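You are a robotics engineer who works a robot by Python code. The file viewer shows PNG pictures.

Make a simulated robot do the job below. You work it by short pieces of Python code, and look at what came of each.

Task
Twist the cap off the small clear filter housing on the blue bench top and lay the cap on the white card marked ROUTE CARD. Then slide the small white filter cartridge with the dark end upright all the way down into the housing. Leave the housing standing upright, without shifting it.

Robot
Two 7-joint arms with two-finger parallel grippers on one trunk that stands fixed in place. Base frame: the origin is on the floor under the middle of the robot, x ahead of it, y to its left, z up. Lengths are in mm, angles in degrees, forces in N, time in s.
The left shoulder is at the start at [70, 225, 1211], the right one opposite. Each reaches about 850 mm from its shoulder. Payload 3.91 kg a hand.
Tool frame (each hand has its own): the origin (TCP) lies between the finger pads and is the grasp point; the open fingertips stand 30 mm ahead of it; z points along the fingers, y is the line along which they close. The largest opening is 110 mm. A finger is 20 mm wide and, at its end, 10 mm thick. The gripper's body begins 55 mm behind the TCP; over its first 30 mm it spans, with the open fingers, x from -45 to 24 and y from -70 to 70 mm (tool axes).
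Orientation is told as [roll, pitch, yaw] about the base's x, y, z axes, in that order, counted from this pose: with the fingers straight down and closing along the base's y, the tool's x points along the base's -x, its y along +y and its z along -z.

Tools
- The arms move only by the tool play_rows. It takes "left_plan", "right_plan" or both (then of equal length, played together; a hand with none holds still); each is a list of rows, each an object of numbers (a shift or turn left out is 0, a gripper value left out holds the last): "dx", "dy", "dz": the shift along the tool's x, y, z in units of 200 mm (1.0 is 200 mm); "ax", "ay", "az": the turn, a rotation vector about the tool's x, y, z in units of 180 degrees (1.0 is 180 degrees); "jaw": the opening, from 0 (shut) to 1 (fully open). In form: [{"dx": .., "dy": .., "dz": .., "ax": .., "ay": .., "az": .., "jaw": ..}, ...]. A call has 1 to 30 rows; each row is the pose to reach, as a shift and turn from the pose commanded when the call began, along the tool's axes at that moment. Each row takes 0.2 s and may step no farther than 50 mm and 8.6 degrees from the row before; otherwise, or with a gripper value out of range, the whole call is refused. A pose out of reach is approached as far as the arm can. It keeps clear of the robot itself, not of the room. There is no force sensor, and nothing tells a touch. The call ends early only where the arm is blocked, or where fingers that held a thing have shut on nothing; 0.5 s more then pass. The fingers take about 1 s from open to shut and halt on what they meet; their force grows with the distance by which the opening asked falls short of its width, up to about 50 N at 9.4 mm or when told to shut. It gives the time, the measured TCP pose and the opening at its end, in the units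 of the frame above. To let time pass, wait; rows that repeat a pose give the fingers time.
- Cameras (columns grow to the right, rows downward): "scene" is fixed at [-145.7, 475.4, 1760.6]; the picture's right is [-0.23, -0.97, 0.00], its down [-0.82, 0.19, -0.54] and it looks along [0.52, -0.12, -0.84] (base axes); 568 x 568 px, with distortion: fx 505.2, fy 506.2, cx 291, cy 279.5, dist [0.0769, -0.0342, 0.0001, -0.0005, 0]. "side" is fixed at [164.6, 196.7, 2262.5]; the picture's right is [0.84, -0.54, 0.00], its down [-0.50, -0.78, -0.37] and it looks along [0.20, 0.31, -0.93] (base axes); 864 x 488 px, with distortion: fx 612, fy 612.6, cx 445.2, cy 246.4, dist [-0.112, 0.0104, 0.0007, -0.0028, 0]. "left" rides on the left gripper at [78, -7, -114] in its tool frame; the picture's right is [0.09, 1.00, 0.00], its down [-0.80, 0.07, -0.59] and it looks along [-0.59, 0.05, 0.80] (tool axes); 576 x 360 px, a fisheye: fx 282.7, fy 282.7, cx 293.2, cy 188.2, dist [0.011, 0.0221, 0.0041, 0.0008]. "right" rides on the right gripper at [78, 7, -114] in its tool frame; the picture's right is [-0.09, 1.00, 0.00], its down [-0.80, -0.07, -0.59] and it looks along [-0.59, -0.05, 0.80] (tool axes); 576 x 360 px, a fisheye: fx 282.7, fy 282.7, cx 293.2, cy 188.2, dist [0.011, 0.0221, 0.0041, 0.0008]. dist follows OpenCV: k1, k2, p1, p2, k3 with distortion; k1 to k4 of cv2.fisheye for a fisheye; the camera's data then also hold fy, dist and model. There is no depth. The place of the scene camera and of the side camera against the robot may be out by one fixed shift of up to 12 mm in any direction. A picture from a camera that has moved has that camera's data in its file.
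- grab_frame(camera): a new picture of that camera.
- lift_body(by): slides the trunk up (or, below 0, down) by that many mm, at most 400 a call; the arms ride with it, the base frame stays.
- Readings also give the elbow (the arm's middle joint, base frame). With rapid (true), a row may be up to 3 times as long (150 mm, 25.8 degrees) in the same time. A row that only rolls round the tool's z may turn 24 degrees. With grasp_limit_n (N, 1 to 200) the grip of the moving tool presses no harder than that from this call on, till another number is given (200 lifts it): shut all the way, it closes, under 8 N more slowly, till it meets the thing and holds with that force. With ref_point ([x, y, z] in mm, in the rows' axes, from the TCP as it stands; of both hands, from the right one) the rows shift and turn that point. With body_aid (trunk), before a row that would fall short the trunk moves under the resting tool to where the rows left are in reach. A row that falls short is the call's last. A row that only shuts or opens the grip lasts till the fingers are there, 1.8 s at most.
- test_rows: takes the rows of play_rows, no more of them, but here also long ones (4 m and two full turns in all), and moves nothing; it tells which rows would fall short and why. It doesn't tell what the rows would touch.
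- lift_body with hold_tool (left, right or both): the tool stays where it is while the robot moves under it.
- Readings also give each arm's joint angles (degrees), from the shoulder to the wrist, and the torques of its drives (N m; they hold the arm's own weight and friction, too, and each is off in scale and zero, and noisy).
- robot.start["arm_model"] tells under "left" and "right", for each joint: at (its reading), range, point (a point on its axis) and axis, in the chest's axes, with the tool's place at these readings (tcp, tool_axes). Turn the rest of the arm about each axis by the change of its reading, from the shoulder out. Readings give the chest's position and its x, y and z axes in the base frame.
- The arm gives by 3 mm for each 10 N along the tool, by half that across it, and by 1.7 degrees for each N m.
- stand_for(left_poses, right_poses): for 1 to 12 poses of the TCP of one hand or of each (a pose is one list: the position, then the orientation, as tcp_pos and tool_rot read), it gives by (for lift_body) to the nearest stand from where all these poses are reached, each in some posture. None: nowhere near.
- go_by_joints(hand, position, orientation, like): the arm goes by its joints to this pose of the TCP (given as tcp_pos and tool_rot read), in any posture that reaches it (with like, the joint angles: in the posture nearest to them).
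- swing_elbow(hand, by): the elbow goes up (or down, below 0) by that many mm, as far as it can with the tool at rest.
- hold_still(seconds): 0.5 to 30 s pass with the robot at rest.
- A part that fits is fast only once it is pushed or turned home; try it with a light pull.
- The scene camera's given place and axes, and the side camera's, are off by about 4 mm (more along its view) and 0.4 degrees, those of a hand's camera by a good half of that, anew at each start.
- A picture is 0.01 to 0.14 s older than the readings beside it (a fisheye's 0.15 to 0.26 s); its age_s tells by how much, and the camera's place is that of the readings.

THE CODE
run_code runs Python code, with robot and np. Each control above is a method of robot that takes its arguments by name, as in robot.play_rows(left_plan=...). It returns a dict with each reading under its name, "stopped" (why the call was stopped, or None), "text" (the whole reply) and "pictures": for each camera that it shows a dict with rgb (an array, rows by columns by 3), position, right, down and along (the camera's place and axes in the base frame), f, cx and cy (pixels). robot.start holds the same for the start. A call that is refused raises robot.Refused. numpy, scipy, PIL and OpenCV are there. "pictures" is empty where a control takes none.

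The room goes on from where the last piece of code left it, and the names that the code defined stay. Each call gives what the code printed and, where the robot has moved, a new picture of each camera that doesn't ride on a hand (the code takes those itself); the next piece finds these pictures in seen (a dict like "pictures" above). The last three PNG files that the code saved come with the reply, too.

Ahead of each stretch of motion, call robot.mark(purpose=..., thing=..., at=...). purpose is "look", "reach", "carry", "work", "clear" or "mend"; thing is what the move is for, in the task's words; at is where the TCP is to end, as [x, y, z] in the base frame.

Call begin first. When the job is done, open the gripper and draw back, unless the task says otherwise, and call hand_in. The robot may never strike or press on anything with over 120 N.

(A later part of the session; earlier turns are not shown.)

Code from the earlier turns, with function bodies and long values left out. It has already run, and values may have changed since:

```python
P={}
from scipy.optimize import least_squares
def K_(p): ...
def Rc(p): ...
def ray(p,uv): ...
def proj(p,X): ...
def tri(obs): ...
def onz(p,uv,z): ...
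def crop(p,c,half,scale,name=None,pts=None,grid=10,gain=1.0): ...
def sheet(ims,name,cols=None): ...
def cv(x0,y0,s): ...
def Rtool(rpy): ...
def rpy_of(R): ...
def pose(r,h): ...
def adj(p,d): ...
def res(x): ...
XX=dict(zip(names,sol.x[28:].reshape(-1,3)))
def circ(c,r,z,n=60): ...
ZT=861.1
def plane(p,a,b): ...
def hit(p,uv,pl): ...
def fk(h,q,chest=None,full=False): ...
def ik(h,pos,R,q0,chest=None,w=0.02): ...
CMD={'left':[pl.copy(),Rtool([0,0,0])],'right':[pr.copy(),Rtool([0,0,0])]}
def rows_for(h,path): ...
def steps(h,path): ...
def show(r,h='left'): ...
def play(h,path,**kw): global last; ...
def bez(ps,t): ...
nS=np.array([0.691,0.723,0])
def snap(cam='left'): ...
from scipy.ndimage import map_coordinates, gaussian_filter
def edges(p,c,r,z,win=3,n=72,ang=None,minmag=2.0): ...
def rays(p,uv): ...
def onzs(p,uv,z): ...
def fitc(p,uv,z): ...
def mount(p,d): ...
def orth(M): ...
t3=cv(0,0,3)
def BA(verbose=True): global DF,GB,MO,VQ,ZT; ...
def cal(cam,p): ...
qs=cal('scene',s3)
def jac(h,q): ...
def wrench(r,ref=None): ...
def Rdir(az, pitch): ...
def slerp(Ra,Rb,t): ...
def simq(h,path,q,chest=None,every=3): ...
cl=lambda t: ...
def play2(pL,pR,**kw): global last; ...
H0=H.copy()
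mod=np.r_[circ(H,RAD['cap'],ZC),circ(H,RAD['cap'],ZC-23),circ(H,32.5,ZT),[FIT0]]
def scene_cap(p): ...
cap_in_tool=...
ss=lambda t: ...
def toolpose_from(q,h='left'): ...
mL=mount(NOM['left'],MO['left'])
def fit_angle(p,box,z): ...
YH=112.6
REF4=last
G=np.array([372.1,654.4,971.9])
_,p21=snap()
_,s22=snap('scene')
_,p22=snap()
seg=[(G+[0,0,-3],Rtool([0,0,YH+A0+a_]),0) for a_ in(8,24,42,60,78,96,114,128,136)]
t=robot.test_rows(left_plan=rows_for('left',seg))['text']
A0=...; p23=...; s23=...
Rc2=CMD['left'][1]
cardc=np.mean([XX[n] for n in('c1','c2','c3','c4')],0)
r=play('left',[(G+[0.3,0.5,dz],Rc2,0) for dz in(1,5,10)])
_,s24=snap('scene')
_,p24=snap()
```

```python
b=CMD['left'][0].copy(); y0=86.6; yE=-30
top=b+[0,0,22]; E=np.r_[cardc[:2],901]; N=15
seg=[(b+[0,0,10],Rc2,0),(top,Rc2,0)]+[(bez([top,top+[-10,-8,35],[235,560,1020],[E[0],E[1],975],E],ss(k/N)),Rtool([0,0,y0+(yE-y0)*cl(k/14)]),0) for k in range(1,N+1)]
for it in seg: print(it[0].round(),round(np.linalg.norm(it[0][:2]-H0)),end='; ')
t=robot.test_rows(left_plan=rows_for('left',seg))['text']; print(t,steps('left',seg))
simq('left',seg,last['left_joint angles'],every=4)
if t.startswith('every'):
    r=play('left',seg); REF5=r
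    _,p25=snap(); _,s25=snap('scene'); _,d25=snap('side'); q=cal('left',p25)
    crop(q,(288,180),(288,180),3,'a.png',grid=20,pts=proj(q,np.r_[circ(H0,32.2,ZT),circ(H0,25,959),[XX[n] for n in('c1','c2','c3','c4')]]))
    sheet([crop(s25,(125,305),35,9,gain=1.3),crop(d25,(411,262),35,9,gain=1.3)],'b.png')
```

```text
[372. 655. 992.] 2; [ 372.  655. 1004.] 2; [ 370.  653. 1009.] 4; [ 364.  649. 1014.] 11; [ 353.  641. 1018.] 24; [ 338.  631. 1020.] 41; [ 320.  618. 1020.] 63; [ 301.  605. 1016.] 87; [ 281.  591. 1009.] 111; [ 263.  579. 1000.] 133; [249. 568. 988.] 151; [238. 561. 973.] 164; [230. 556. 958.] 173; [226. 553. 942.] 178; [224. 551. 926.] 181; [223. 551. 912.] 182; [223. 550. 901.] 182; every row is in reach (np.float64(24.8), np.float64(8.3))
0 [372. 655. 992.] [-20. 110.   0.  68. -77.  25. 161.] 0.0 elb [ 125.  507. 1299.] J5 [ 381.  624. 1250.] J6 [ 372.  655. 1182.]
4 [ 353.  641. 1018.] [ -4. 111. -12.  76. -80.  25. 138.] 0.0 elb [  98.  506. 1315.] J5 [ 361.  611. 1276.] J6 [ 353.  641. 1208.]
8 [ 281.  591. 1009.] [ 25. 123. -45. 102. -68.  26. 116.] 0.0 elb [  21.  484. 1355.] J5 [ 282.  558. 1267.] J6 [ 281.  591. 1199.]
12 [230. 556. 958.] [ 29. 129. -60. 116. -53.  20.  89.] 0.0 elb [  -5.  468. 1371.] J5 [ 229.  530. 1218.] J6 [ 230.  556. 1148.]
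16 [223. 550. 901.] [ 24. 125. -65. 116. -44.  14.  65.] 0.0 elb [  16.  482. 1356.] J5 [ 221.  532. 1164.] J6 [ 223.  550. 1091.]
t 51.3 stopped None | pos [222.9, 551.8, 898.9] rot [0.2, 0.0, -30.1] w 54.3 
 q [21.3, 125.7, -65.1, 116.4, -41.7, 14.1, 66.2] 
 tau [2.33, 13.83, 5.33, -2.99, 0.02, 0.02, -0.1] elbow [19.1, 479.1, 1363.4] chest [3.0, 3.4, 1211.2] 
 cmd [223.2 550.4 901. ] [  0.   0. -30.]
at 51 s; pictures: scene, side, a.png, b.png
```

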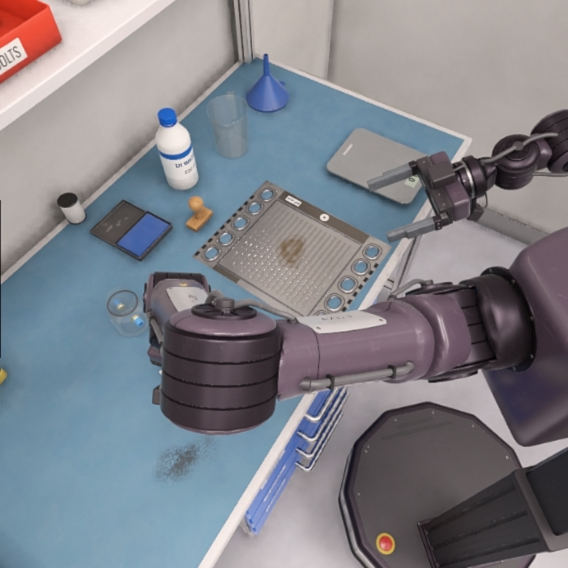

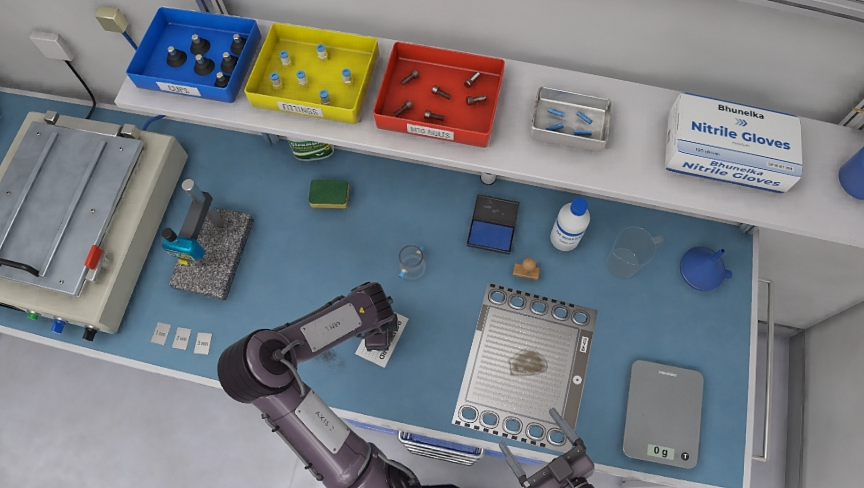

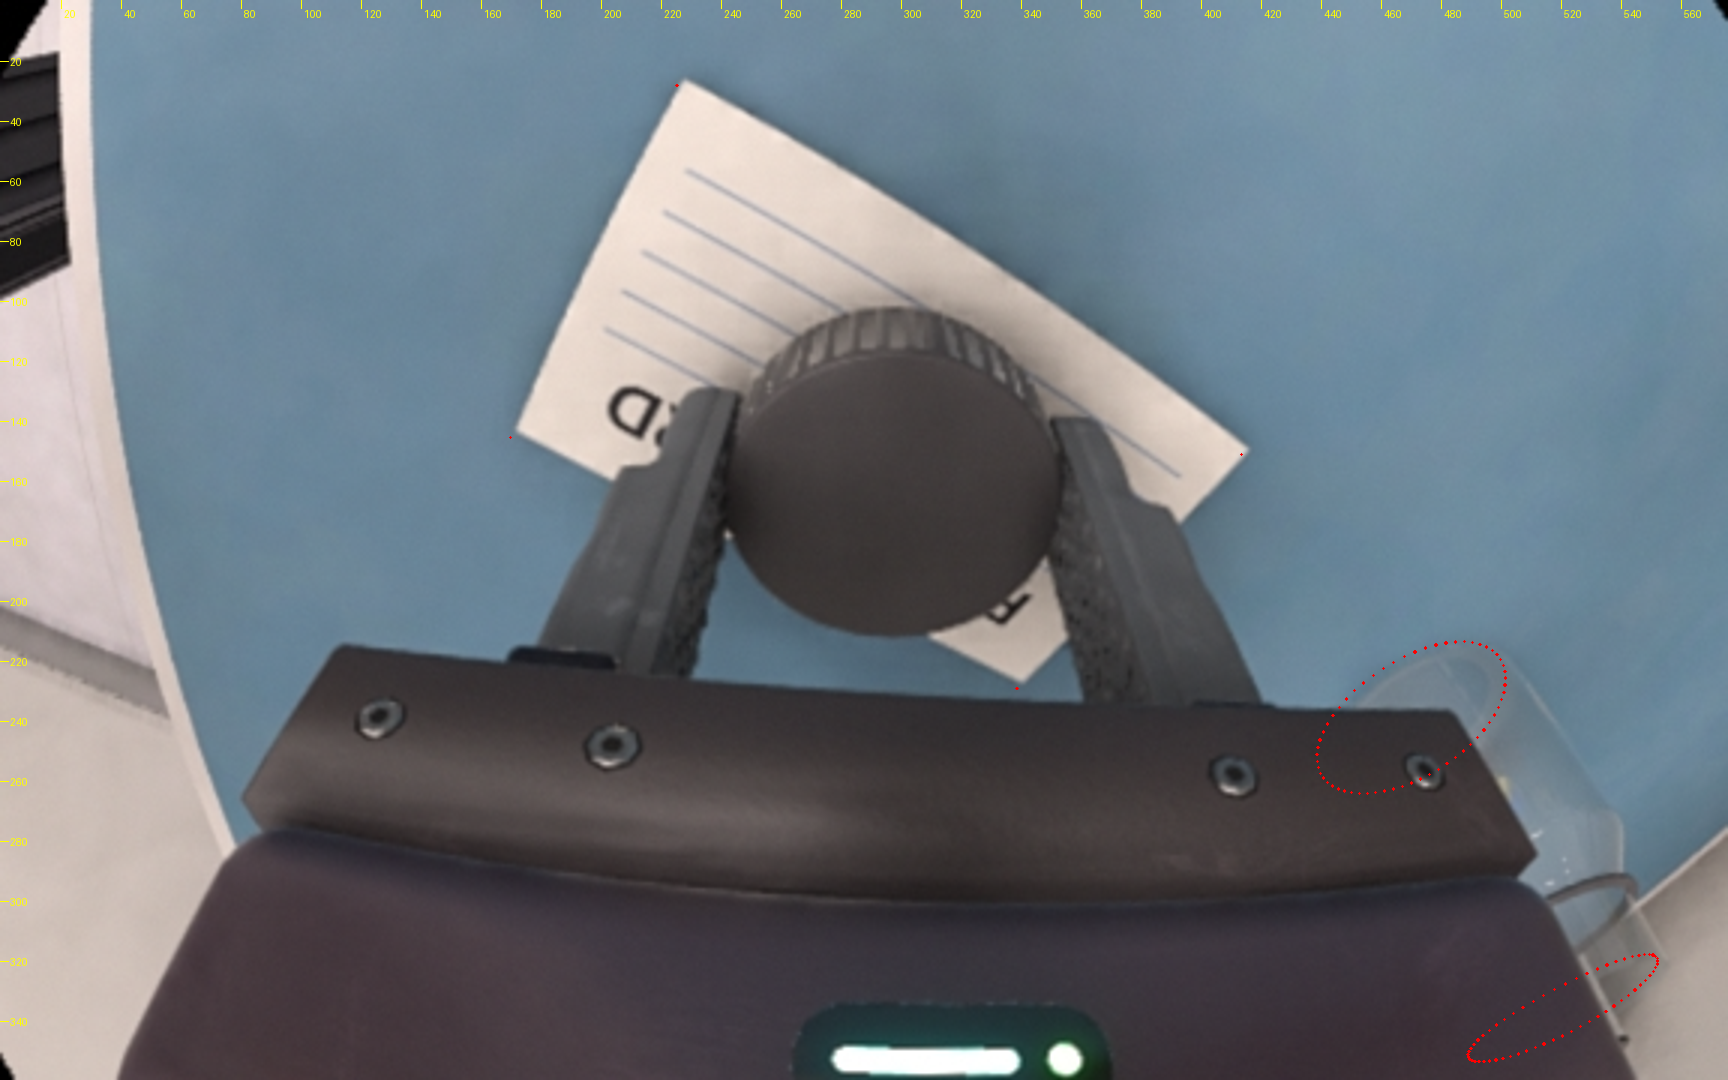

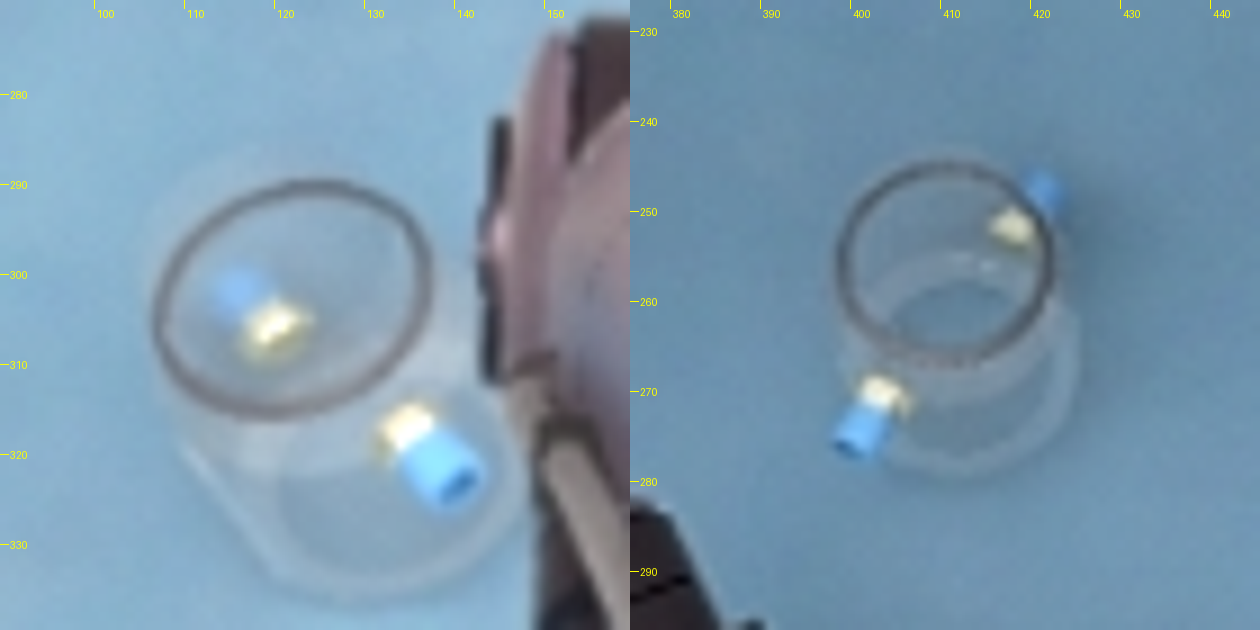

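```python
ob=np.array([t3(1250,449),t3(1024,684),t3(515,431),t3(684,78)]); X4=np.array([XX[n] for n in('c1','c2','c3','c4')])
so=least_squares(lambda v:(proj(adj(q,np.r_[v,0,0,0]),X4)-ob).ravel(),np.zeros(3)); print(so.x,so.fun.round(1))
tp,_=toolpose_from(adj(q,np.r_[so.x,0,0,0])); gap=tp[2]-30-cardc[2]; print(tp,gap)
Rk=CMD['left'][1]; E2=E-[0,0,min(gap-0.3,6.5)]
r=play('left',[(E+(E2-E)*.6,Rk,0),(E2,Rk,0)]); print(wrench(r,REF5))
robot.mark(purpose='clear',thing='cap (let go on the ROUTE CARD)',at=[float(v) for v in E2])
r=play('left',[(E2,Rk,72)])
_,p26=snap(); crop(p26,(288,180),(288,180),2,'a.png',grid=20)
print(cap_in_tool(p26,11,win=4)[:2])
```

```text
[ 0.63781659 -1.87407519 -0.07137722] [-0.3  0.  -0.1  0.3  0.1  0.1  0.2 -0.4]
[223.54916151 551.34013954 899.49905217] 5.683856136151576
t 52.0 stopped None | pos [225.0, 552.6, 894.6] rot [0.2, 0.0, -29.9] w 54.3 
 q [20.9, 124.8, -65.3, 115.7, -41.5, 13.7, 66.1] 
 tau [2.78, 14.57, 4.88, -2.96, 0.08, -0.07, -0.05] elbow [21.8, 481.6, 1356.8] chest [3.1, 3.5, 1211.2] 
 cmd [223.2 550.4 895.6] [  0.   0. -30.]
[-2.29 -0.39  1.12  0.13 -0.68  0.05]
t 52.8 stopped None | pos [223.7, 553.2, 893.7] rot [0.1, 0.0, -29.9] w 72.1 
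 q [20.9, 124.7, -65.1, 115.8, -41.7, 13.7, 66.2] 
 tau [2.62, 14.57, 5.2, -3.26, 0.02, -0.04, -0.05] elbow [21.0, 482.2, 1357.9] chest [3.0, 3.4, 1211.2] 
 cmd [223.2 550.4 895.6] [  0.   0. -30.]
(array([ 0.4 , -0.03, 10.91]), np.float64(0.1))
at 53 s; pictures: scene, side, a.png
```

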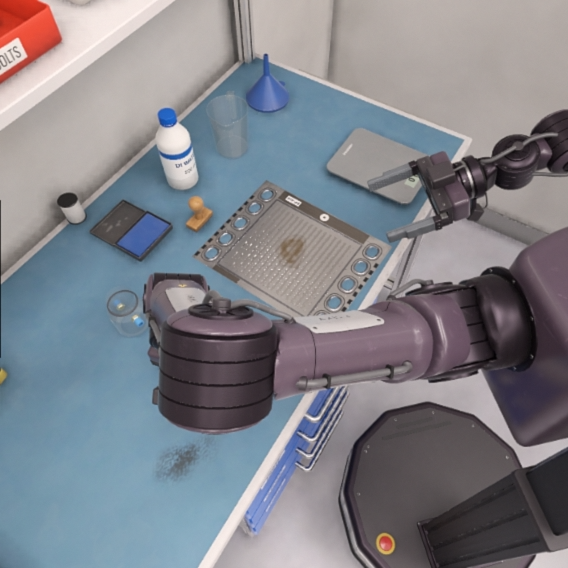

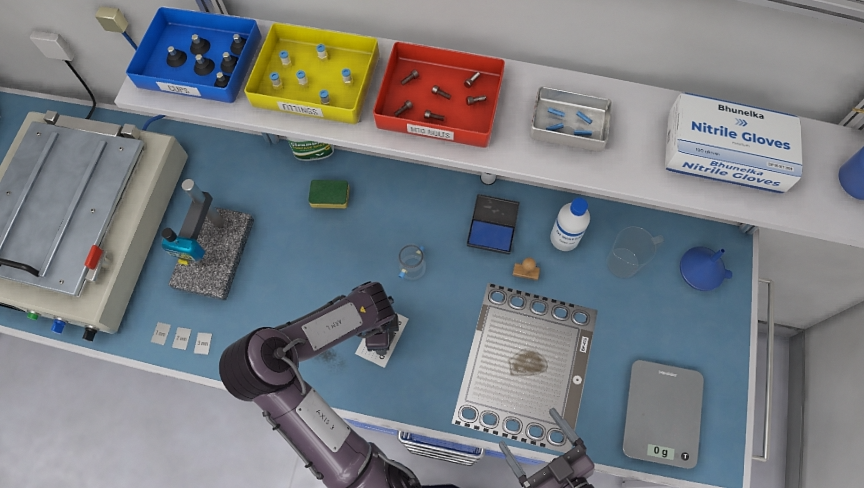

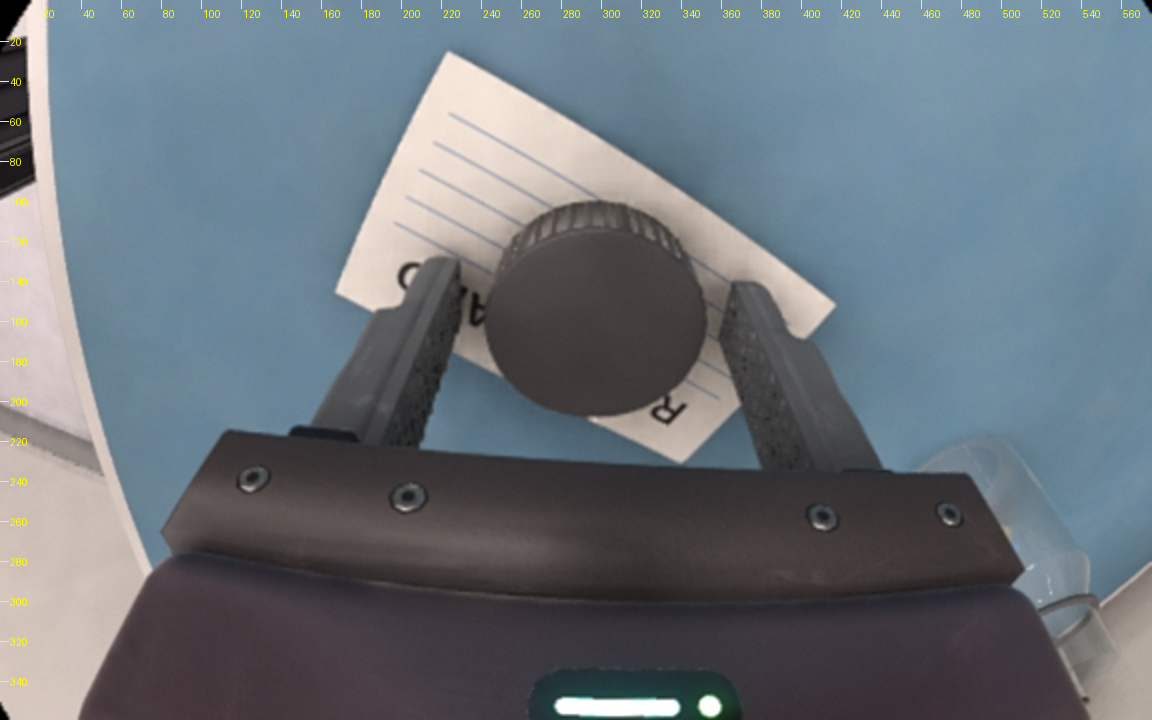

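```python
def Rup(az,pitch): return Rtool([0,90-pitch,az-180])
C=XX['cart'].copy(); AZ,PIT=43,28; RC=Rup(AZ,PIT)
gcC=C+[0,0,-5]; TC=gcC-18*RC[:,2]; preC=TC-65*RC[:,2]; print(TC,preC)
def box(x,y,z,st=8): return np.array(np.meshgrid(*[np.linspace(a,b,int((b-a)/st)+2) for a,b in(x,y,z)])).reshape(3,-1).T
def hand_pts(w): return np.r_[box((-10,10),(w/2,w/2+18),(-55,30)),box((-10,10),(-w/2-18,-w/2),(-55,30)),box((-45,30),(-72,72),(-135,-55)),box((-48,48),(-48,48),(-240,-135)),box((65,110),(-25,12),(-150,-100))]
def dcyl(X,c,r,zt):
    d=np.maximum(np.linalg.norm(X[:,:2]-np.array(c)[:2],axis=1)-r,0); return np.hypot(d,np.maximum(X[:,2]-zt,0)).min()
def clear(path,w=72):
    out=[]
    for it in path:
        X=hand_pts(w)@it[1].T+it[0]
        out.append([dcyl(X,H0,33,962),dcyl(X,H0,54,936),dcyl(X,XX['knob'],32,942),dcyl(X,XX['bcap'],36,1055),dcyl(X,cardc,28,883),np.hypot(np.maximum(762-X@nS,0),np.maximum(1330-X[:,2],0)).min(),(1032-X@[.7071,.7071,0]).min(),X[:,2].min()-ZT])
    return dict(zip(['housing','fittings','stamp','bottle','cap','shelf','wall','bench'],np.min(out,0).round().tolist()))
b=CMD['left'][0].copy(); up=b+[0,0,30]; N=20
pathC=[(b+[0,0,12],Rk,72),(up,Rk,72)]+[(bez([up,up+[0,-10,150],[440,545,1050],preC],ss(k/N)),Rtool([0,(90-PIT)*cl((k-3)/15),-30+(AZ-180+30)*cl(k/16)]),72) for k in range(1,N+1)]
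pathC2=[(preC+(TC-preC)*k/4,RC,72) for k in range(1,5)]
print(clear(pathC[2:]+pathC2),steps('left',pathC+pathC2))
simq('left',pathC+pathC2,last['left_joint angles'],every=3)
print(robot.test_rows(left_plan=rows_for('left',pathC+pathC2))['text'])
print(robot.test_rows(left_plan=rows_for('left',pathC+pathC2+[(TC+6*RC[:,2],RC,72),(TC+12*RC[:,2],RC,72),(TC+18*RC[:,2],RC,72)]))['text'])
print(robot.stand_for(left_poses=[[float(v) for v in np.r_[TC,rpy_of(RC)]]])['text'])
```

```text
[653.69981979 745.75382974 923.62596397] [611.72626542 706.61285706 954.14161555]
{'housing': 30.0, 'fittings': 48.0, 'stamp': 52.0, 'bottle': 112.0, 'cap': 26.0, 'shelf': 129.0, 'wall': 9.0, 'bench': 37.0} (np.float64(34.8), np.float64(7.9))
0 [223. 550. 908.] [ 21. 126. -64. 116. -43.  15.  66.] 0.0 elb [  20.  477. 1366.] J5 [ 221.  531. 1170.] J6 [ 223.  550. 1098.]
3 [226. 549. 952.] [ 21. 133. -60. 119. -44.  21.  54.] 0.0 elb [  12.  455. 1394.] J5 [ 222.  522. 1212.] J6 [ 226.  549. 1142.]
6 [248. 547. 996.] [ 13. 139. -46. 121. -49.  22.  41.] 0.0 elb [  37.  434. 1424.] J5 [ 258.  487. 1250.] J6 [ 260.  523. 1184.]
9 [ 301.  553. 1026.] [  2. 143. -32. 121. -51.  15.  31.] 0.0 elb [  82.  415. 1443.] J5 [ 304.  444. 1266.] J6 [ 309.  486. 1204.]
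12 [ 382.  573. 1031.] [-11. 144. -23. 115. -46.   2.  20.] 0.0 elb [ 134.  408. 1441.] J5 [ 347.  430. 1251.] J6 [ 358.  472. 1190.]
15 [ 474.  610. 1012.] [-24. 141. -21. 105. -30. -13.   2.] 0.0 elb [ 181.  419. 1412.] J5 [ 378.  464. 1209.] J6 [ 399.  498. 1146.]
18 [556. 661. 982.] [-43. 135. -17.  87.  -8. -22. -12.] 0.0 elb [ 226.  440. 1352.] J5 [ 402.  525. 1143.] J6 [ 439.  551. 1083.]
21 [612. 707. 954.] [-64. 135.  -7.  64.  -5. -18.  -9.] 0.0 elb [ 269.  439. 1284.] J5 [ 448.  559. 1097.] J6 [ 489.  592. 1043.]
24 [643. 736. 931.] [-66. 130.   1.  60.  -5. -15. -17.] 40.5 elb [ 256.  454. 1271.] J5 [ 448.  575. 1098.] J6 [ 493.  608. 1047.]
25 [654. 746. 924.] [-66. 130.   0.  59.  -4. -14. -17.] 56.2 elb [ 255.  455. 1271.] J5 [ 448.  579. 1100.] J6 [ 493.  611. 1050.]
left hand would fall short: row 23, 24, 25, 26 (row 23: joint 1 at its end (1 is at the shoulder); short by 6.0 mm and 0.0 degrees; another posture of the arm reaches the last pose; with body_aid the robot looks for a place from which the rows are in reach)
left hand would fall short: row 23, 24, 25, 26, 27, 28, 29 (row 23: joint 1 at its end (1 is at the shoulder); short by 6.0 mm and 0.0 degrees; another posture of the arm reaches the last pose; with body_aid the robot looks for a place from which the rows are in reach)
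by: -200.0
at 53 s; pictures: scene, side
```

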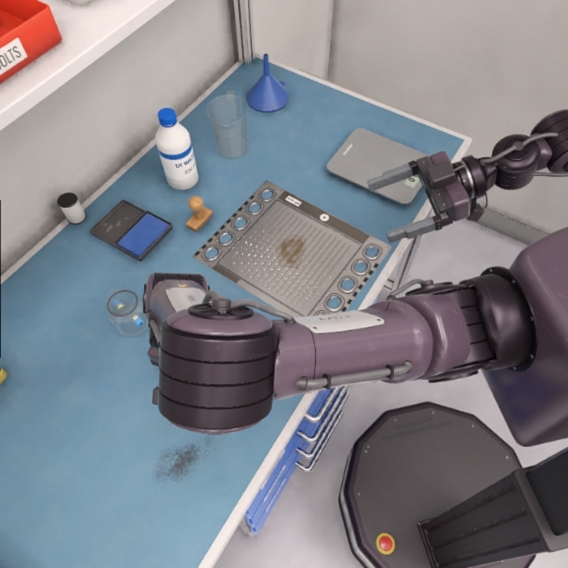

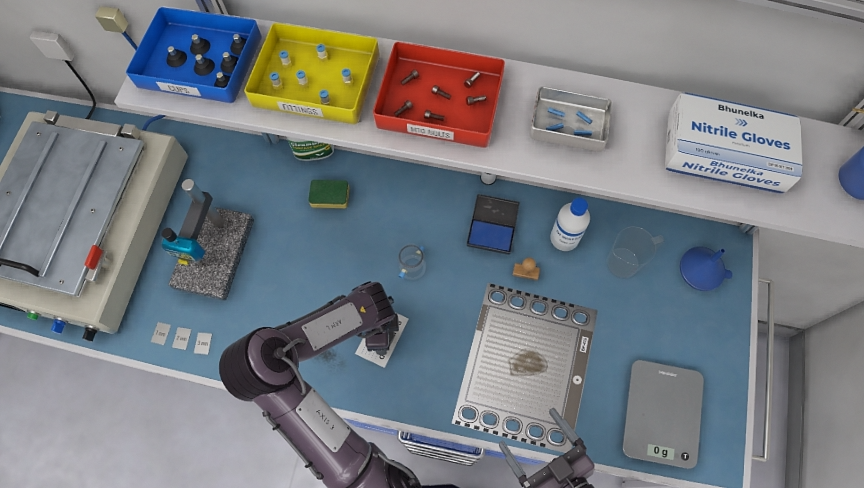

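```python
for k,it in enumerate(pathC):
    Xt=(np.array([np.r_[H0,958],np.r_[H0,864],C])-it[0])@it[1]
    print(k,it[0].round(),proj(mL,Xt).round().tolist())
ch=np.array(last['chest position'])
KM=12
q=simq('left',pathC[:KM+1],last['left_joint angles'],every=12)
for d in range(20,181,20):
    q,e=ik('left',pathC[KM][0],pathC[KM][1],q,ch-[0,0,d])
print(q.round(),e)
chl=ch-[0,0,180]
q=simq('left',pathC[KM+1:]+pathC2,q,chl,every=2)
ins=np.r_[H0,975]-18*RC[:,2]
back=[(bez([TC,TC+[-15,-15,90],ins+[60,10,70],ins+[0,0,50]],k/14),RC,None) for k in range(1,15)]+[(ins,RC,None)]
q=simq('left',back,q,chl,every=3)
```

```text
0 [223. 550. 908.] [[520.0, 325.0], [471.0, 234.0], [529.0, 348.0]]
1 [223. 550. 926.] [[510.0, 305.0], [463.0, 221.0], [525.0, 338.0]]
2 [224. 550. 938.] [[525.0, 274.0], [473.0, 196.0], [551.0, 313.0]]
3 [226. 549. 952.] [[536.0, 238.0], [479.0, 168.0], [576.0, 285.0]]
4 [230. 548. 967.] [[541.0, 200.0], [480.0, 138.0], [599.0, 252.0]]
5 [237. 547. 982.] [[538.0, 159.0], [473.0, 115.0], [618.0, 220.0]]
6 [248. 547. 996.] [[524.0, 120.0], [458.0, 94.0], [630.0, 182.0]]
7 [ 262.  548. 1008.] [[497.0, 84.0], [437.0, 76.0], [631.0, 141.0]]
8 [ 280.  550. 1019.] [[460.0, 57.0], [408.0, 64.0], [621.0, 100.0]]
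9 [ 301.  553. 1026.] [[414.0, 40.0], [375.0, 60.0], [601.0, 62.0]]
10 [ 326.  558. 1030.] [[363.0, 37.0], [339.0, 64.0], [571.0, 31.0]]
11 [ 353.  564. 1032.] [[311.0, 47.0], [302.0, 77.0], [534.0, 8.0]]
12 [ 382.  573. 1031.] [[259.0, 70.0], [265.0, 100.0], [493.0, -7.0]]
13 [ 413.  583. 1027.] [[210.0, 105.0], [231.0, 131.0], [451.0, -12.0]]
14 [ 444.  596. 1021.] [[168.0, 152.0], [201.0, 171.0], [410.0, -9.0]]
15 [ 474.  610. 1012.] [[133.0, 210.0], [176.0, 217.0], [372.0, 1.0]]
16 [ 504.  626. 1003.] [[107.0, 276.0], [159.0, 270.0], [337.0, 17.0]]
17 [531. 643. 993.] [[92.0, 352.0], [151.0, 329.0], [308.0, 38.0]]
18 [556. 661. 982.] [[66.0, 408.0], [135.0, 373.0], [302.0, 62.0]]
19 [578. 677. 972.] [[36.0, 468.0], [119.0, 419.0], [298.0, 85.0]]
20 [597. 693. 962.] [[21.0, 517.0], [111.0, 450.0], [297.0, 97.0]]
21 [612. 707. 954.] [[10.0, 561.0], [106.0, 477.0], [297.0, 109.0]]
0 [223. 550. 908.] [ 21. 126. -64. 116. -43.  15.  66.] 0.0 elb [  20.  477. 1366.] J5 [ 221.  531. 1170.] J6 [ 223.  550. 1098.]
12 [ 382.  573. 1031.] [-11. 144. -23. 115. -46.   2.  20.] 0.0 elb [ 134.  408. 1441.] J5 [ 347.  430. 1251.] J6 [ 358.  472. 1190.]
[  6. 147. -12. 105. -70.  20.   2.] 0.0008626161297154905
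0 [ 413.  583. 1027.] [  4. 146. -12. 104. -64.  15.  -2.] 0.0 elb [  74.  398. 1278.] J5 [ 353.  420. 1224.] J6 [ 373.  476. 1178.]
2 [ 474.  610. 1012.] [ -1. 142. -13. 100. -51.   4. -12.] 0.0 elb [  93.  416. 1263.] J5 [ 369.  450. 1194.] J6 [ 399.  498. 1146.]
4 [531. 643. 993.] [ -5. 135. -17.  94. -33.  -4. -26.] 0.0 elb [ 109.  443. 1236.] J5 [ 376.  501. 1153.] J6 [ 419.  539. 1105.]
6 [578. 677. 972.] [-19. 131. -12.  84. -24. -12. -27.] 0.0 elb [ 152.  454. 1210.] J5 [ 408.  529. 1108.] J6 [ 456.  563. 1061.]
8 [612. 707. 954.] [-33. 131.  -6.  72. -20.  -8. -27.] 0.0 elb [ 193.  453. 1185.] J5 [ 441.  554. 1086.] J6 [ 489.  592. 1043.]
10 [633. 726. 939.] [-43. 132.  -2.  62. -17.  -4. -26.] 0.0 elb [ 220.  451. 1163.] J5 [ 462.  570. 1068.] J6 [ 510.  612. 1028.]
12 [654. 746. 924.] [-55. 133.   2.  50. -15.   1. -23.] 0.0 elb [ 249.  445. 1133.] J5 [ 483.  586. 1047.] J6 [ 531.  631. 1013.]
0 [647. 742. 942.] [-50. 133.   1.  53. -16.   0. -25.] 0.0 elb [ 239.  446. 1148.] J5 [ 476.  582. 1066.] J6 [ 525.  627. 1031.]
3 [599. 721. 988.] [-27. 132.  -9.  71. -21.  -4. -28.] 0.0 elb [ 179.  452. 1197.] J5 [ 428.  565. 1116.] J6 [ 477.  607. 1077.]
6 [ 524.  694. 1020.] [ -3. 135. -25.  91. -23.  -7. -30.] 0.0 elb [  97.  444. 1236.] J5 [ 353.  541. 1151.] J6 [ 401.  579. 1109.]
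9 [ 442.  667. 1036.] [ 16. 143. -39. 108. -21.  -8. -30.] 0.0 elb [  19.  415. 1260.] J5 [ 270.  515. 1168.] J6 [ 319.  553. 1125.]
12 [ 375.  648. 1037.] [ 35. 147. -48. 119. -25.  -9. -37.] 0.0 elb [ -57.  402. 1239.] J5 [ 203.  497. 1169.] J6 [ 252.  534. 1126.]
14 [360. 645. 983.] [ 40. 143. -57. 123. -21. -16. -43.] 0.0 elb [ -70.  418. 1216.] J5 [ 186.  503. 1120.] J6 [ 237.  531. 1073.]
at 53 s; pictures: none, as the robot has not moved
```

```python
robot.mark(purpose='reach',thing='white filter cartridge',at=[float(v) for v in TC])
r=play('left',pathC[:KM+1])
_,p27=snap()
r=robot.lift_body(by=-190,hold_tool='left'); last=r; show(r,'left'); show(r,'right'); CMD['right'][0]=np.array(r['right_tcp_pos'])
_,p28=snap(); q=cal('left',p28)
crop(q,(288,180),(288,180),3,'a.png',grid=20,pts=proj(q,[XX[n] for n in('c1','c2','c3','c4','ink1','ink2','cart','B1')]))
crop(q,(262,80),(65,60),9,'b.png',gain=1.3)
```

```text
t 55.9 stopped None | pos [380.6, 574.9, 1028.6] rot [0.1, 33.1, -103.6] w 72.1 
 q [-3.1, 131.3, -19.3, 115.0, -59.5, -4.4, 13.5] 
 tau [8.13, 13.55, 5.14, -4.86, -0.13, -0.73, -0.04] elbow [98.4, 452.1, 1400.1] chest [4.7, 3.4, 1211.2] 
 cmd [ 382.3  572.7 1030.8] [   0.    33.1 -103.6]
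t 59.2 stopped None | pos [379.5, 575.5, 1030.7] rot [0.3, 33.3, -103.4] w 72.1 
 q [8.2, 146.9, -12.0, 104.5, -71.2, 20.6, -0.1] 
 tau [6.97, 10.46, 4.71, -7.08, 0.12, -0.77, 0.03] elbow [54.5, 391.9, 1269.2] chest [2.6, 1.5, 1020.8] 
 cmd [ 382.3  572.7 1030.8] [   0.    33.1 -103.6]
t 59.2 stopped None | pos [343.1, 169.2, 926.7] rot [0.2, -72.2, 88.0] w 100.0 
 q [110.2, 28.5, -113.0, 125.6, 2.3, -4.2, 98.5] 
 tau [13.31, 0.29, 7.99, -2.25, 1.89, -0.2, -0.04] elbow [328.9, -352.2, 1109.8] chest [2.6, 1.5, 1020.8] 
 cmd [ 345.  170. 1115.] [  0. -72.  88.]
at 59 s; pictures: scene, side, a.png, b.png
```

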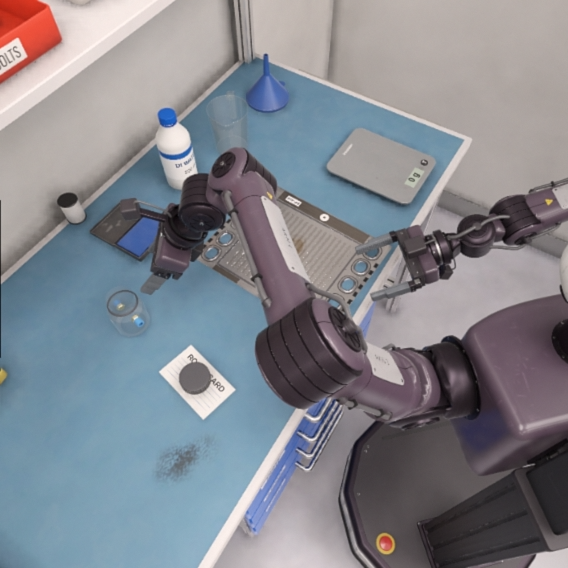

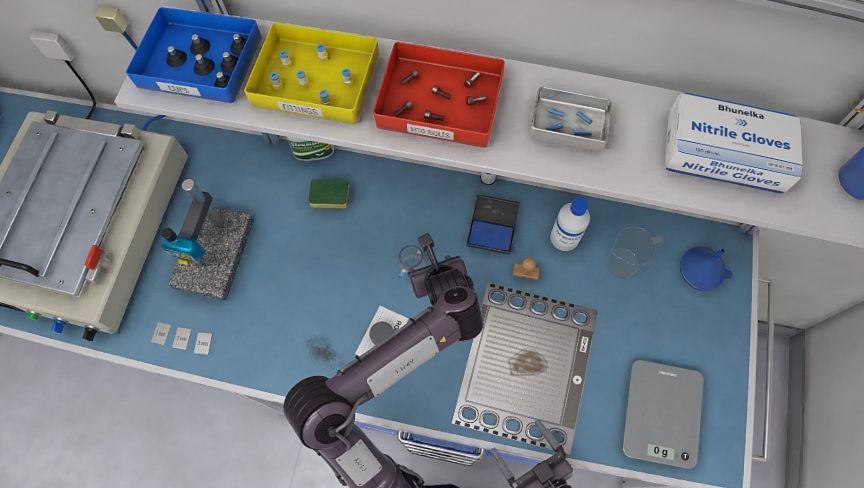

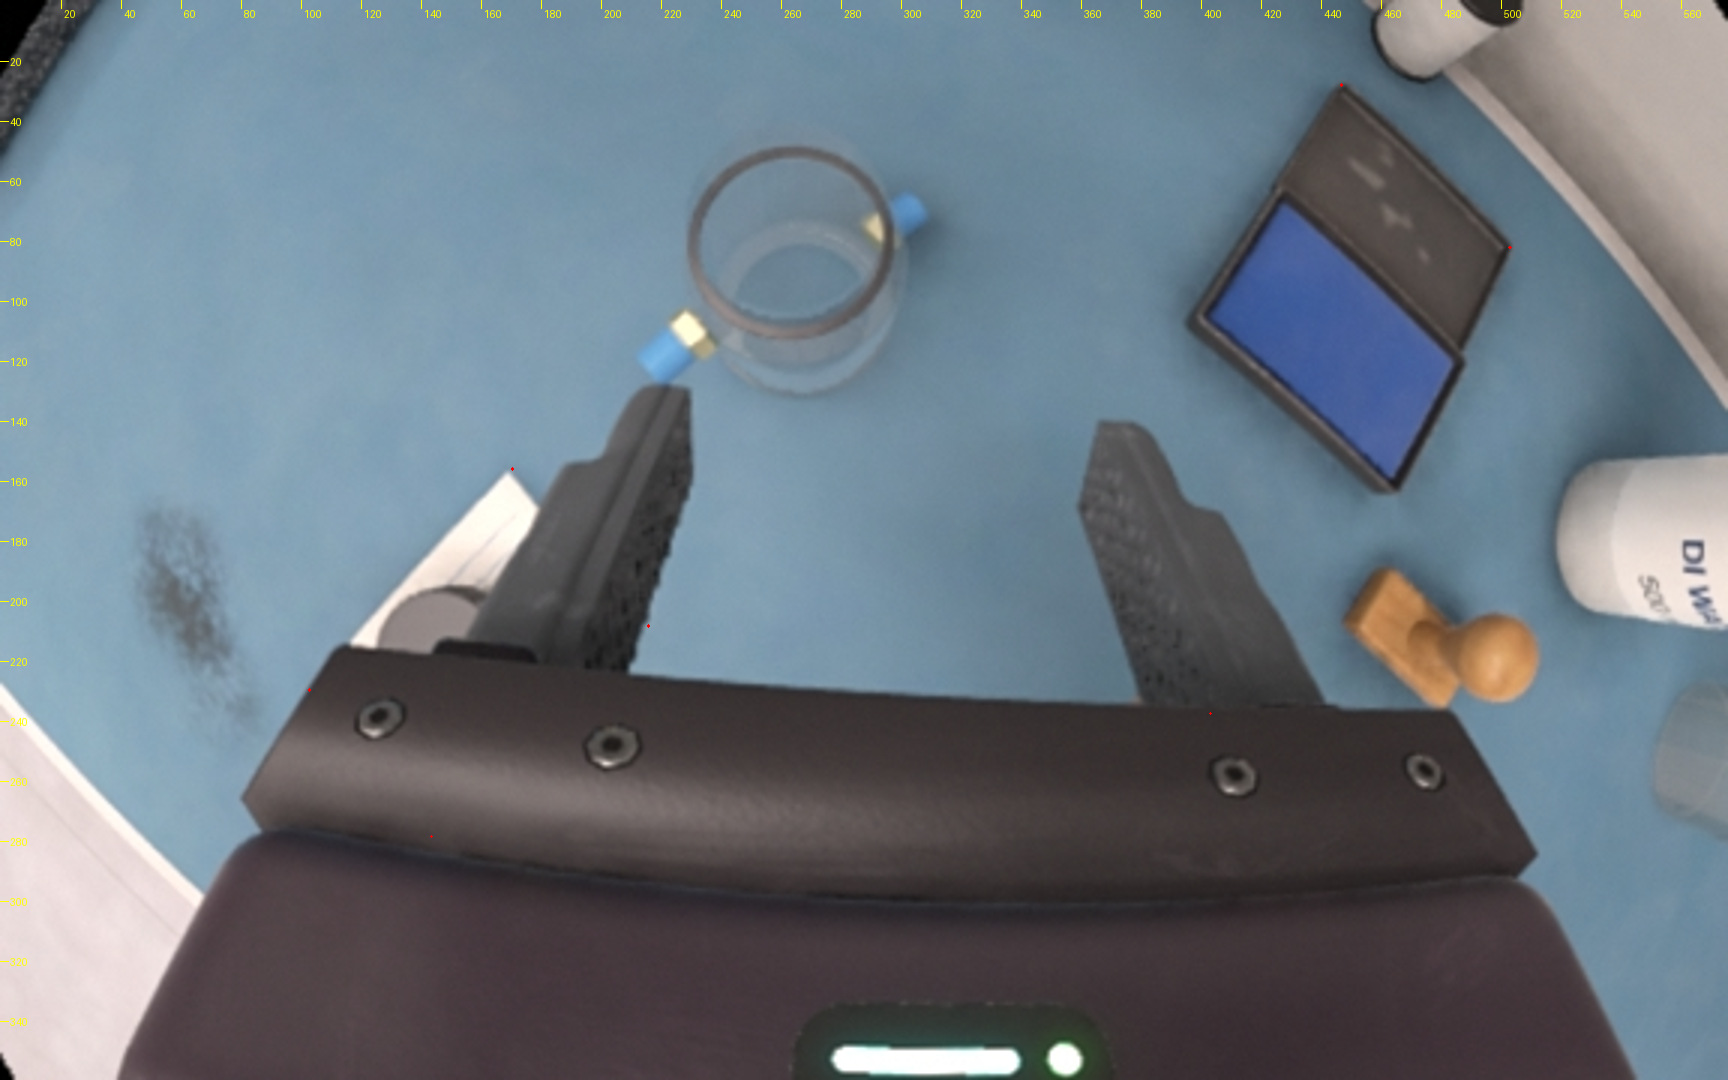

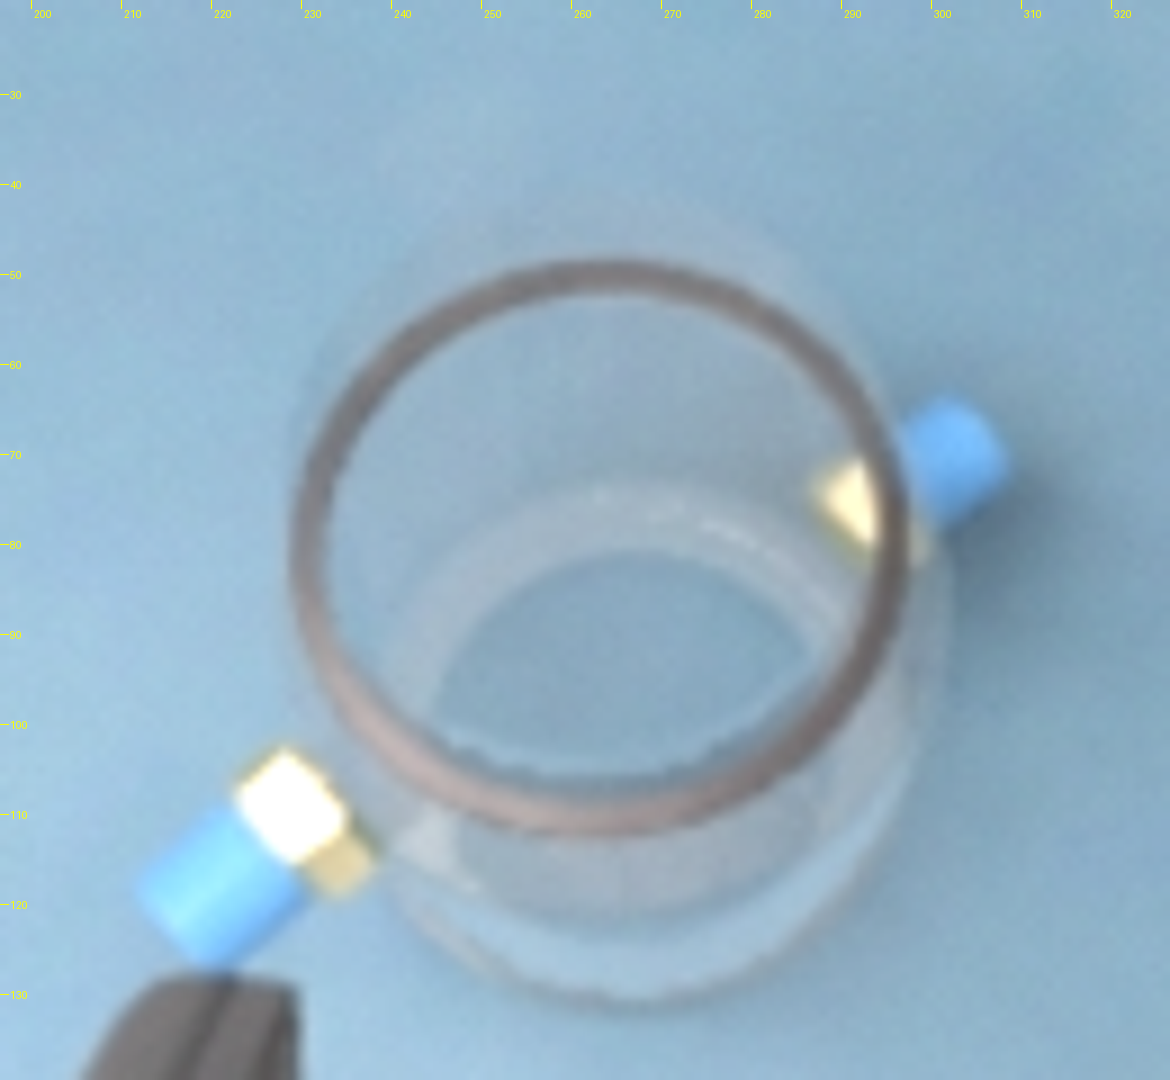

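```python
def ridge(p,c,r,z,win=4,n=72,ang=None):
    im=gaussian_filter(p['rgb'].astype(float),(0.7,0.7,0)); f=im[...,0]-im[...,2]
    a=proj(p,circ(c,r,z,n)); tg=np.roll(a,-1,0)-np.roll(a,1,0); nr=np.c_[tg[:,1],-tg[:,0]]; nr/=np.linalg.norm(nr,axis=1)[:,None]
    ts=np.arange(-win,win+.01,0.1); out=[]
    for k,(u,v) in enumerate(zip(a,nr)):
        if ang is not None and abs((360*k/n-ang[0]+180)%360-180)>ang[1]: continue
        xy=u+ts[:,None]*v; g_=map_coordinates(f,[xy[:,1],xy[:,0]],order=1); i=g_.argmax()
        if 0<i<len(ts)-1:
            w=np.maximum(g_-(g_.max()+max(g_[0],g_[-1]))/2,0); out.append((xy*w[:,None]).sum(0)/w.sum())
    return np.array(out)
ZR=941.
rg=ridge(q,H0,27,ZR,win=5); print('hand',fitc(q,rg,ZR))
q27=cal('left',p27); print('hand before',fitc(q27,ridge(q27,H0,27,ZR,win=5),ZR))
_,s28=snap('scene'); qq=cal('scene',s28); print('scene',fitc(qq,ridge(qq,H0,27,ZR,win=2.5),ZR))
qd=cal('side',d25); print('side',fitc(qd,ridge(qd,H0,27,ZR,win=2.5),ZR))
hc=fitc(q,rg,ZR)[0]
b9=cv(197,20,9)
for z in(941,958): print(z,np.linalg.norm(onzs(q,[b9(600,775),b9(480,752),b9(730,742),b9(600,195)],z)[:,:2]-hc[:2],axis=1))
CMD['left'][0]=np.array([380.6,574.5,1030.3])
rest=pathC[KM+1:]
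t=robot.test_rows(left_plan=rows_for('left',rest+pathC2+[(TC+8*RC[:,2],RC,72)]))['text']; print(t,steps('left',rest))
if t.startswith('every'):
    r=play('left',rest)
    _,p29=snap(); q=cal('left',p29)
    crop(q,(288,180),(288,180),3,'a.png',grid=20,pts=proj(q,np.r_[circ(C,20.5,C[2],40),circ(C,20.5,ZT,40),[XX['ink1'],XX['ink2']]]))
```

```text
hand (array([371.65901371, 655.2276525 ,  26.31056425]), np.float64(0.0870284388443121))
hand before (array([373.05990937, 657.18949207,  26.3662401 ]), np.float64(0.08979260364452202))
scene (array([370.9991504 , 655.25582067,  25.77994904]), np.float64(0.23428118186712332))
side (array([371.52402472, 654.00332939,  25.92685028]), np.float64(0.2713055745468971))
941 [22.07778216 22.23213059 22.58316679 34.99696385]
958 [26.18655064 25.45301833 26.34706637 26.5600714 ]
every row is in reach (np.float64(34.8), np.float64(7.9))
t 61.5 stopped None | pos [611.1, 709.8, 955.8] rot [0.0, 62.2, -137.1] w 72.1 
 q [-29.0, 124.1, 2.0, 71.6, -26.5, -10.3, -37.2] 
 tau [13.12, 14.19, 6.24, -6.4, 1.11, -0.94, -0.07] elbow [168.6, 472.6, 1162.4] chest [4.1, 1.5, 1022.3] 
 cmd [611.7 706.6 954.1] [   0.   62. -137.]
at 61 s; pictures: scene, side, a.png
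```

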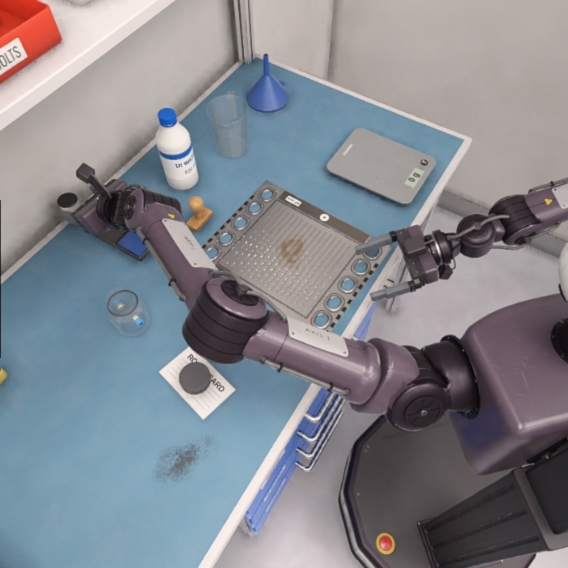

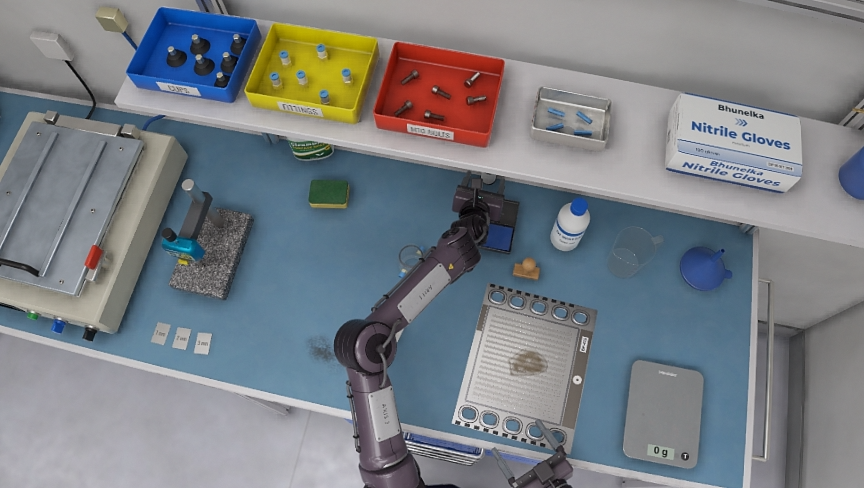

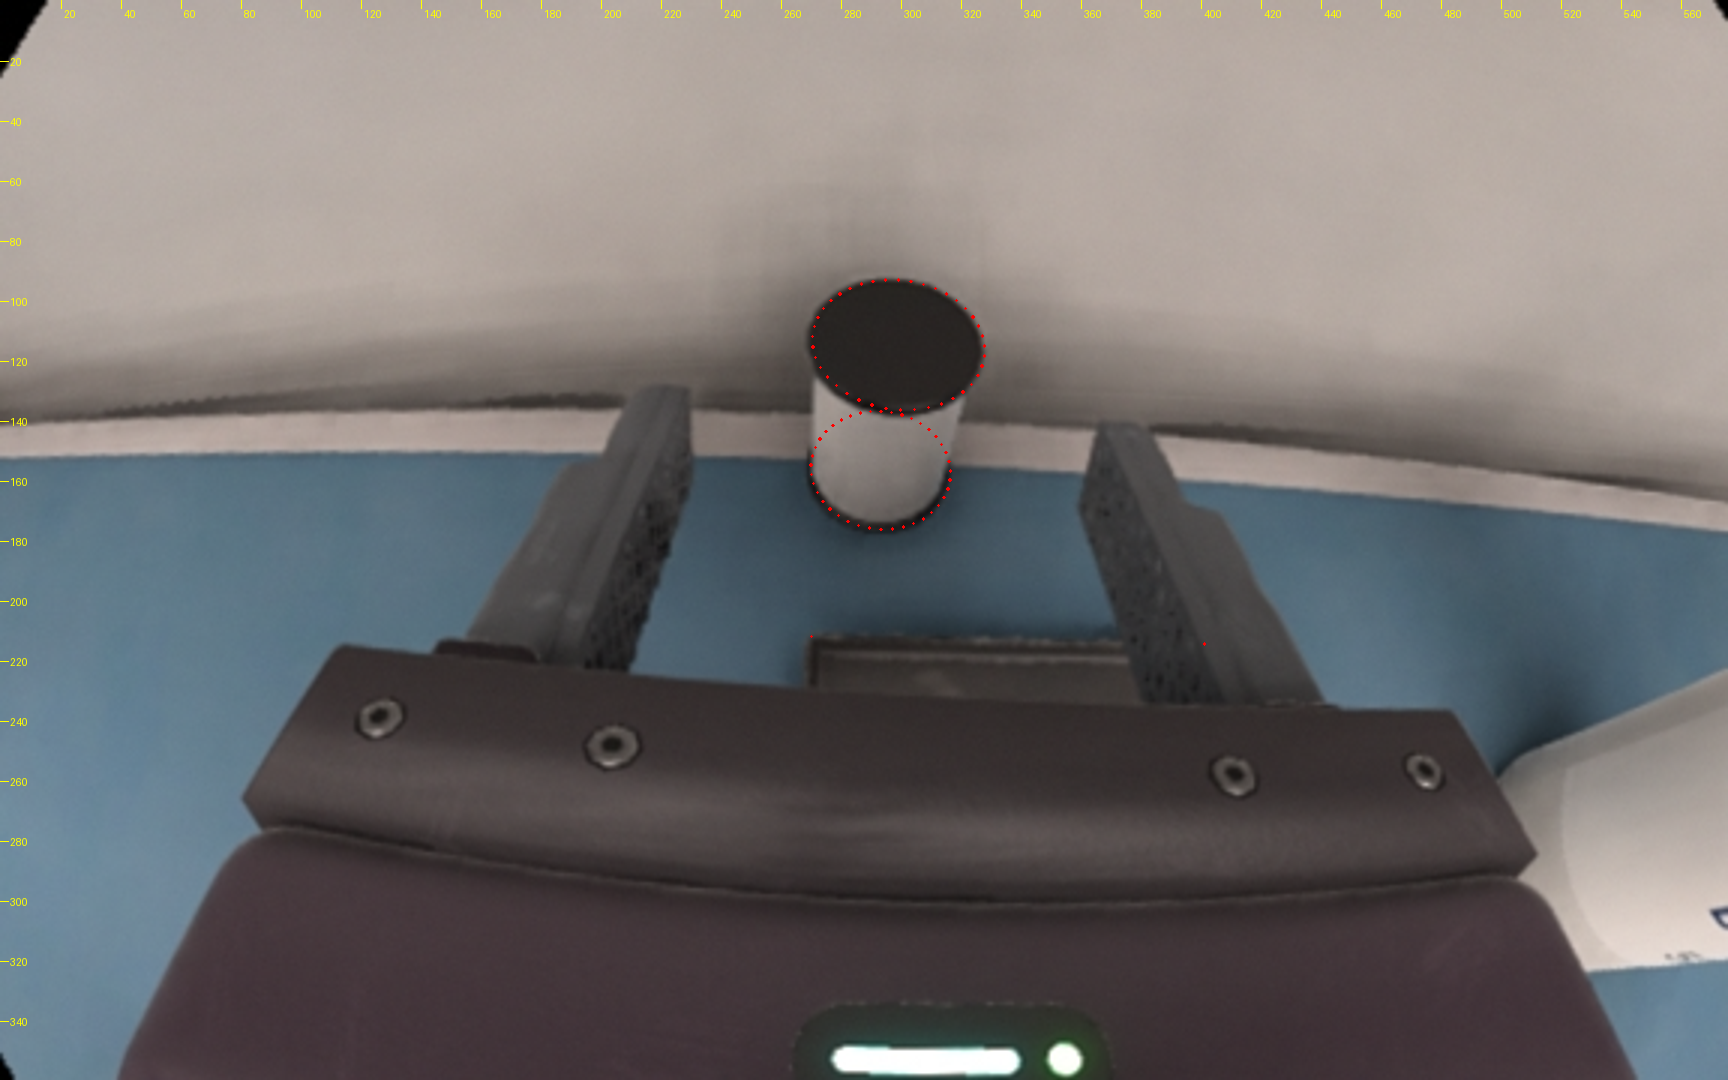

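```python
eg=edges(q,C,20.6,C[2],win=3,ang=(43,100)); c_,e=fitc(q,eg,C[2]); print(c_,e)
eg2=edges(q,C,20.6,ZT,win=2.5,ang=(223,80)); print(fitc(q,eg2,ZT))
tp,tR=toolpose_from(q); rel=np.r_[c_[:2],C[2]]-tp; print(tp,rel,tR.T@rel)
a=CMD['left'][0].copy(); TC=a+rel+[0,0,-6]-18*RC[:,2]; print(TC)
seg=[(a+(TC-a)*t,RC,j) for t,j in((.25,68),(.55,64),(.82,60),(1,60))]
print(robot.test_rows(left_plan=rows_for('left',seg))['text'])
r=play('left',seg)
_,p30=snap(); q=cal('left',p30)
eg=edges(q,c_,20.6,C[2],win=4,ang=(43,100)); c2,e=fitc(q,eg,C[2]); print(c2,e)
tp,tR=toolpose_from(q); rel=np.r_[c2[:2],C[2]]-tp; print(tp,rel,tR.T@rel)
crop(q,(295,160),(120,85),6,'a.png',grid=20,pts=proj(q,np.r_[circ(c2,c2[2],C[2],40),circ(c2,c2[2],ZT,40)]),gain=1.3)
```

```text
[664.69147076 757.17892234  20.77280389] 0.08420573939787523
(array([665.65370899, 757.97045463,  19.46680885]), np.float64(0.05359196268513955))
[611.41346639 709.5259016  955.76598791] [ 53.27800437  47.65302073 -35.59051207] [ 1.93608456  1.2138556  79.81627812]
[653.38082396 743.42683921 921.00159161]
every row is in reach
t 62.7 stopped None | pos [651.8, 744.1, 923.9] rot [0.2, 62.2, -137.1] w 60.1 
 q [-51.4, 128.3, 10.4, 52.1, -19.6, -2.1, -33.1] 
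 tau [15.55, 10.67, 4.26, -7.63, 0.94, -1.0, -0.11] elbow [229.5, 456.5, 1122.8] chest [4.2, 1.6, 1022.3] 
 cmd [653.4 743.4 921. ] [   0.   62. -137.]
[664.18045092 756.34025014  20.90668565] 0.0907632885674392
[653.13054132 743.90023945 922.13175183] [11.0499096  12.44001069 -1.95627599] [ 6.04612855 -1.62283785 15.53804029]
at 63 s; pictures: scene, side, a.png
```

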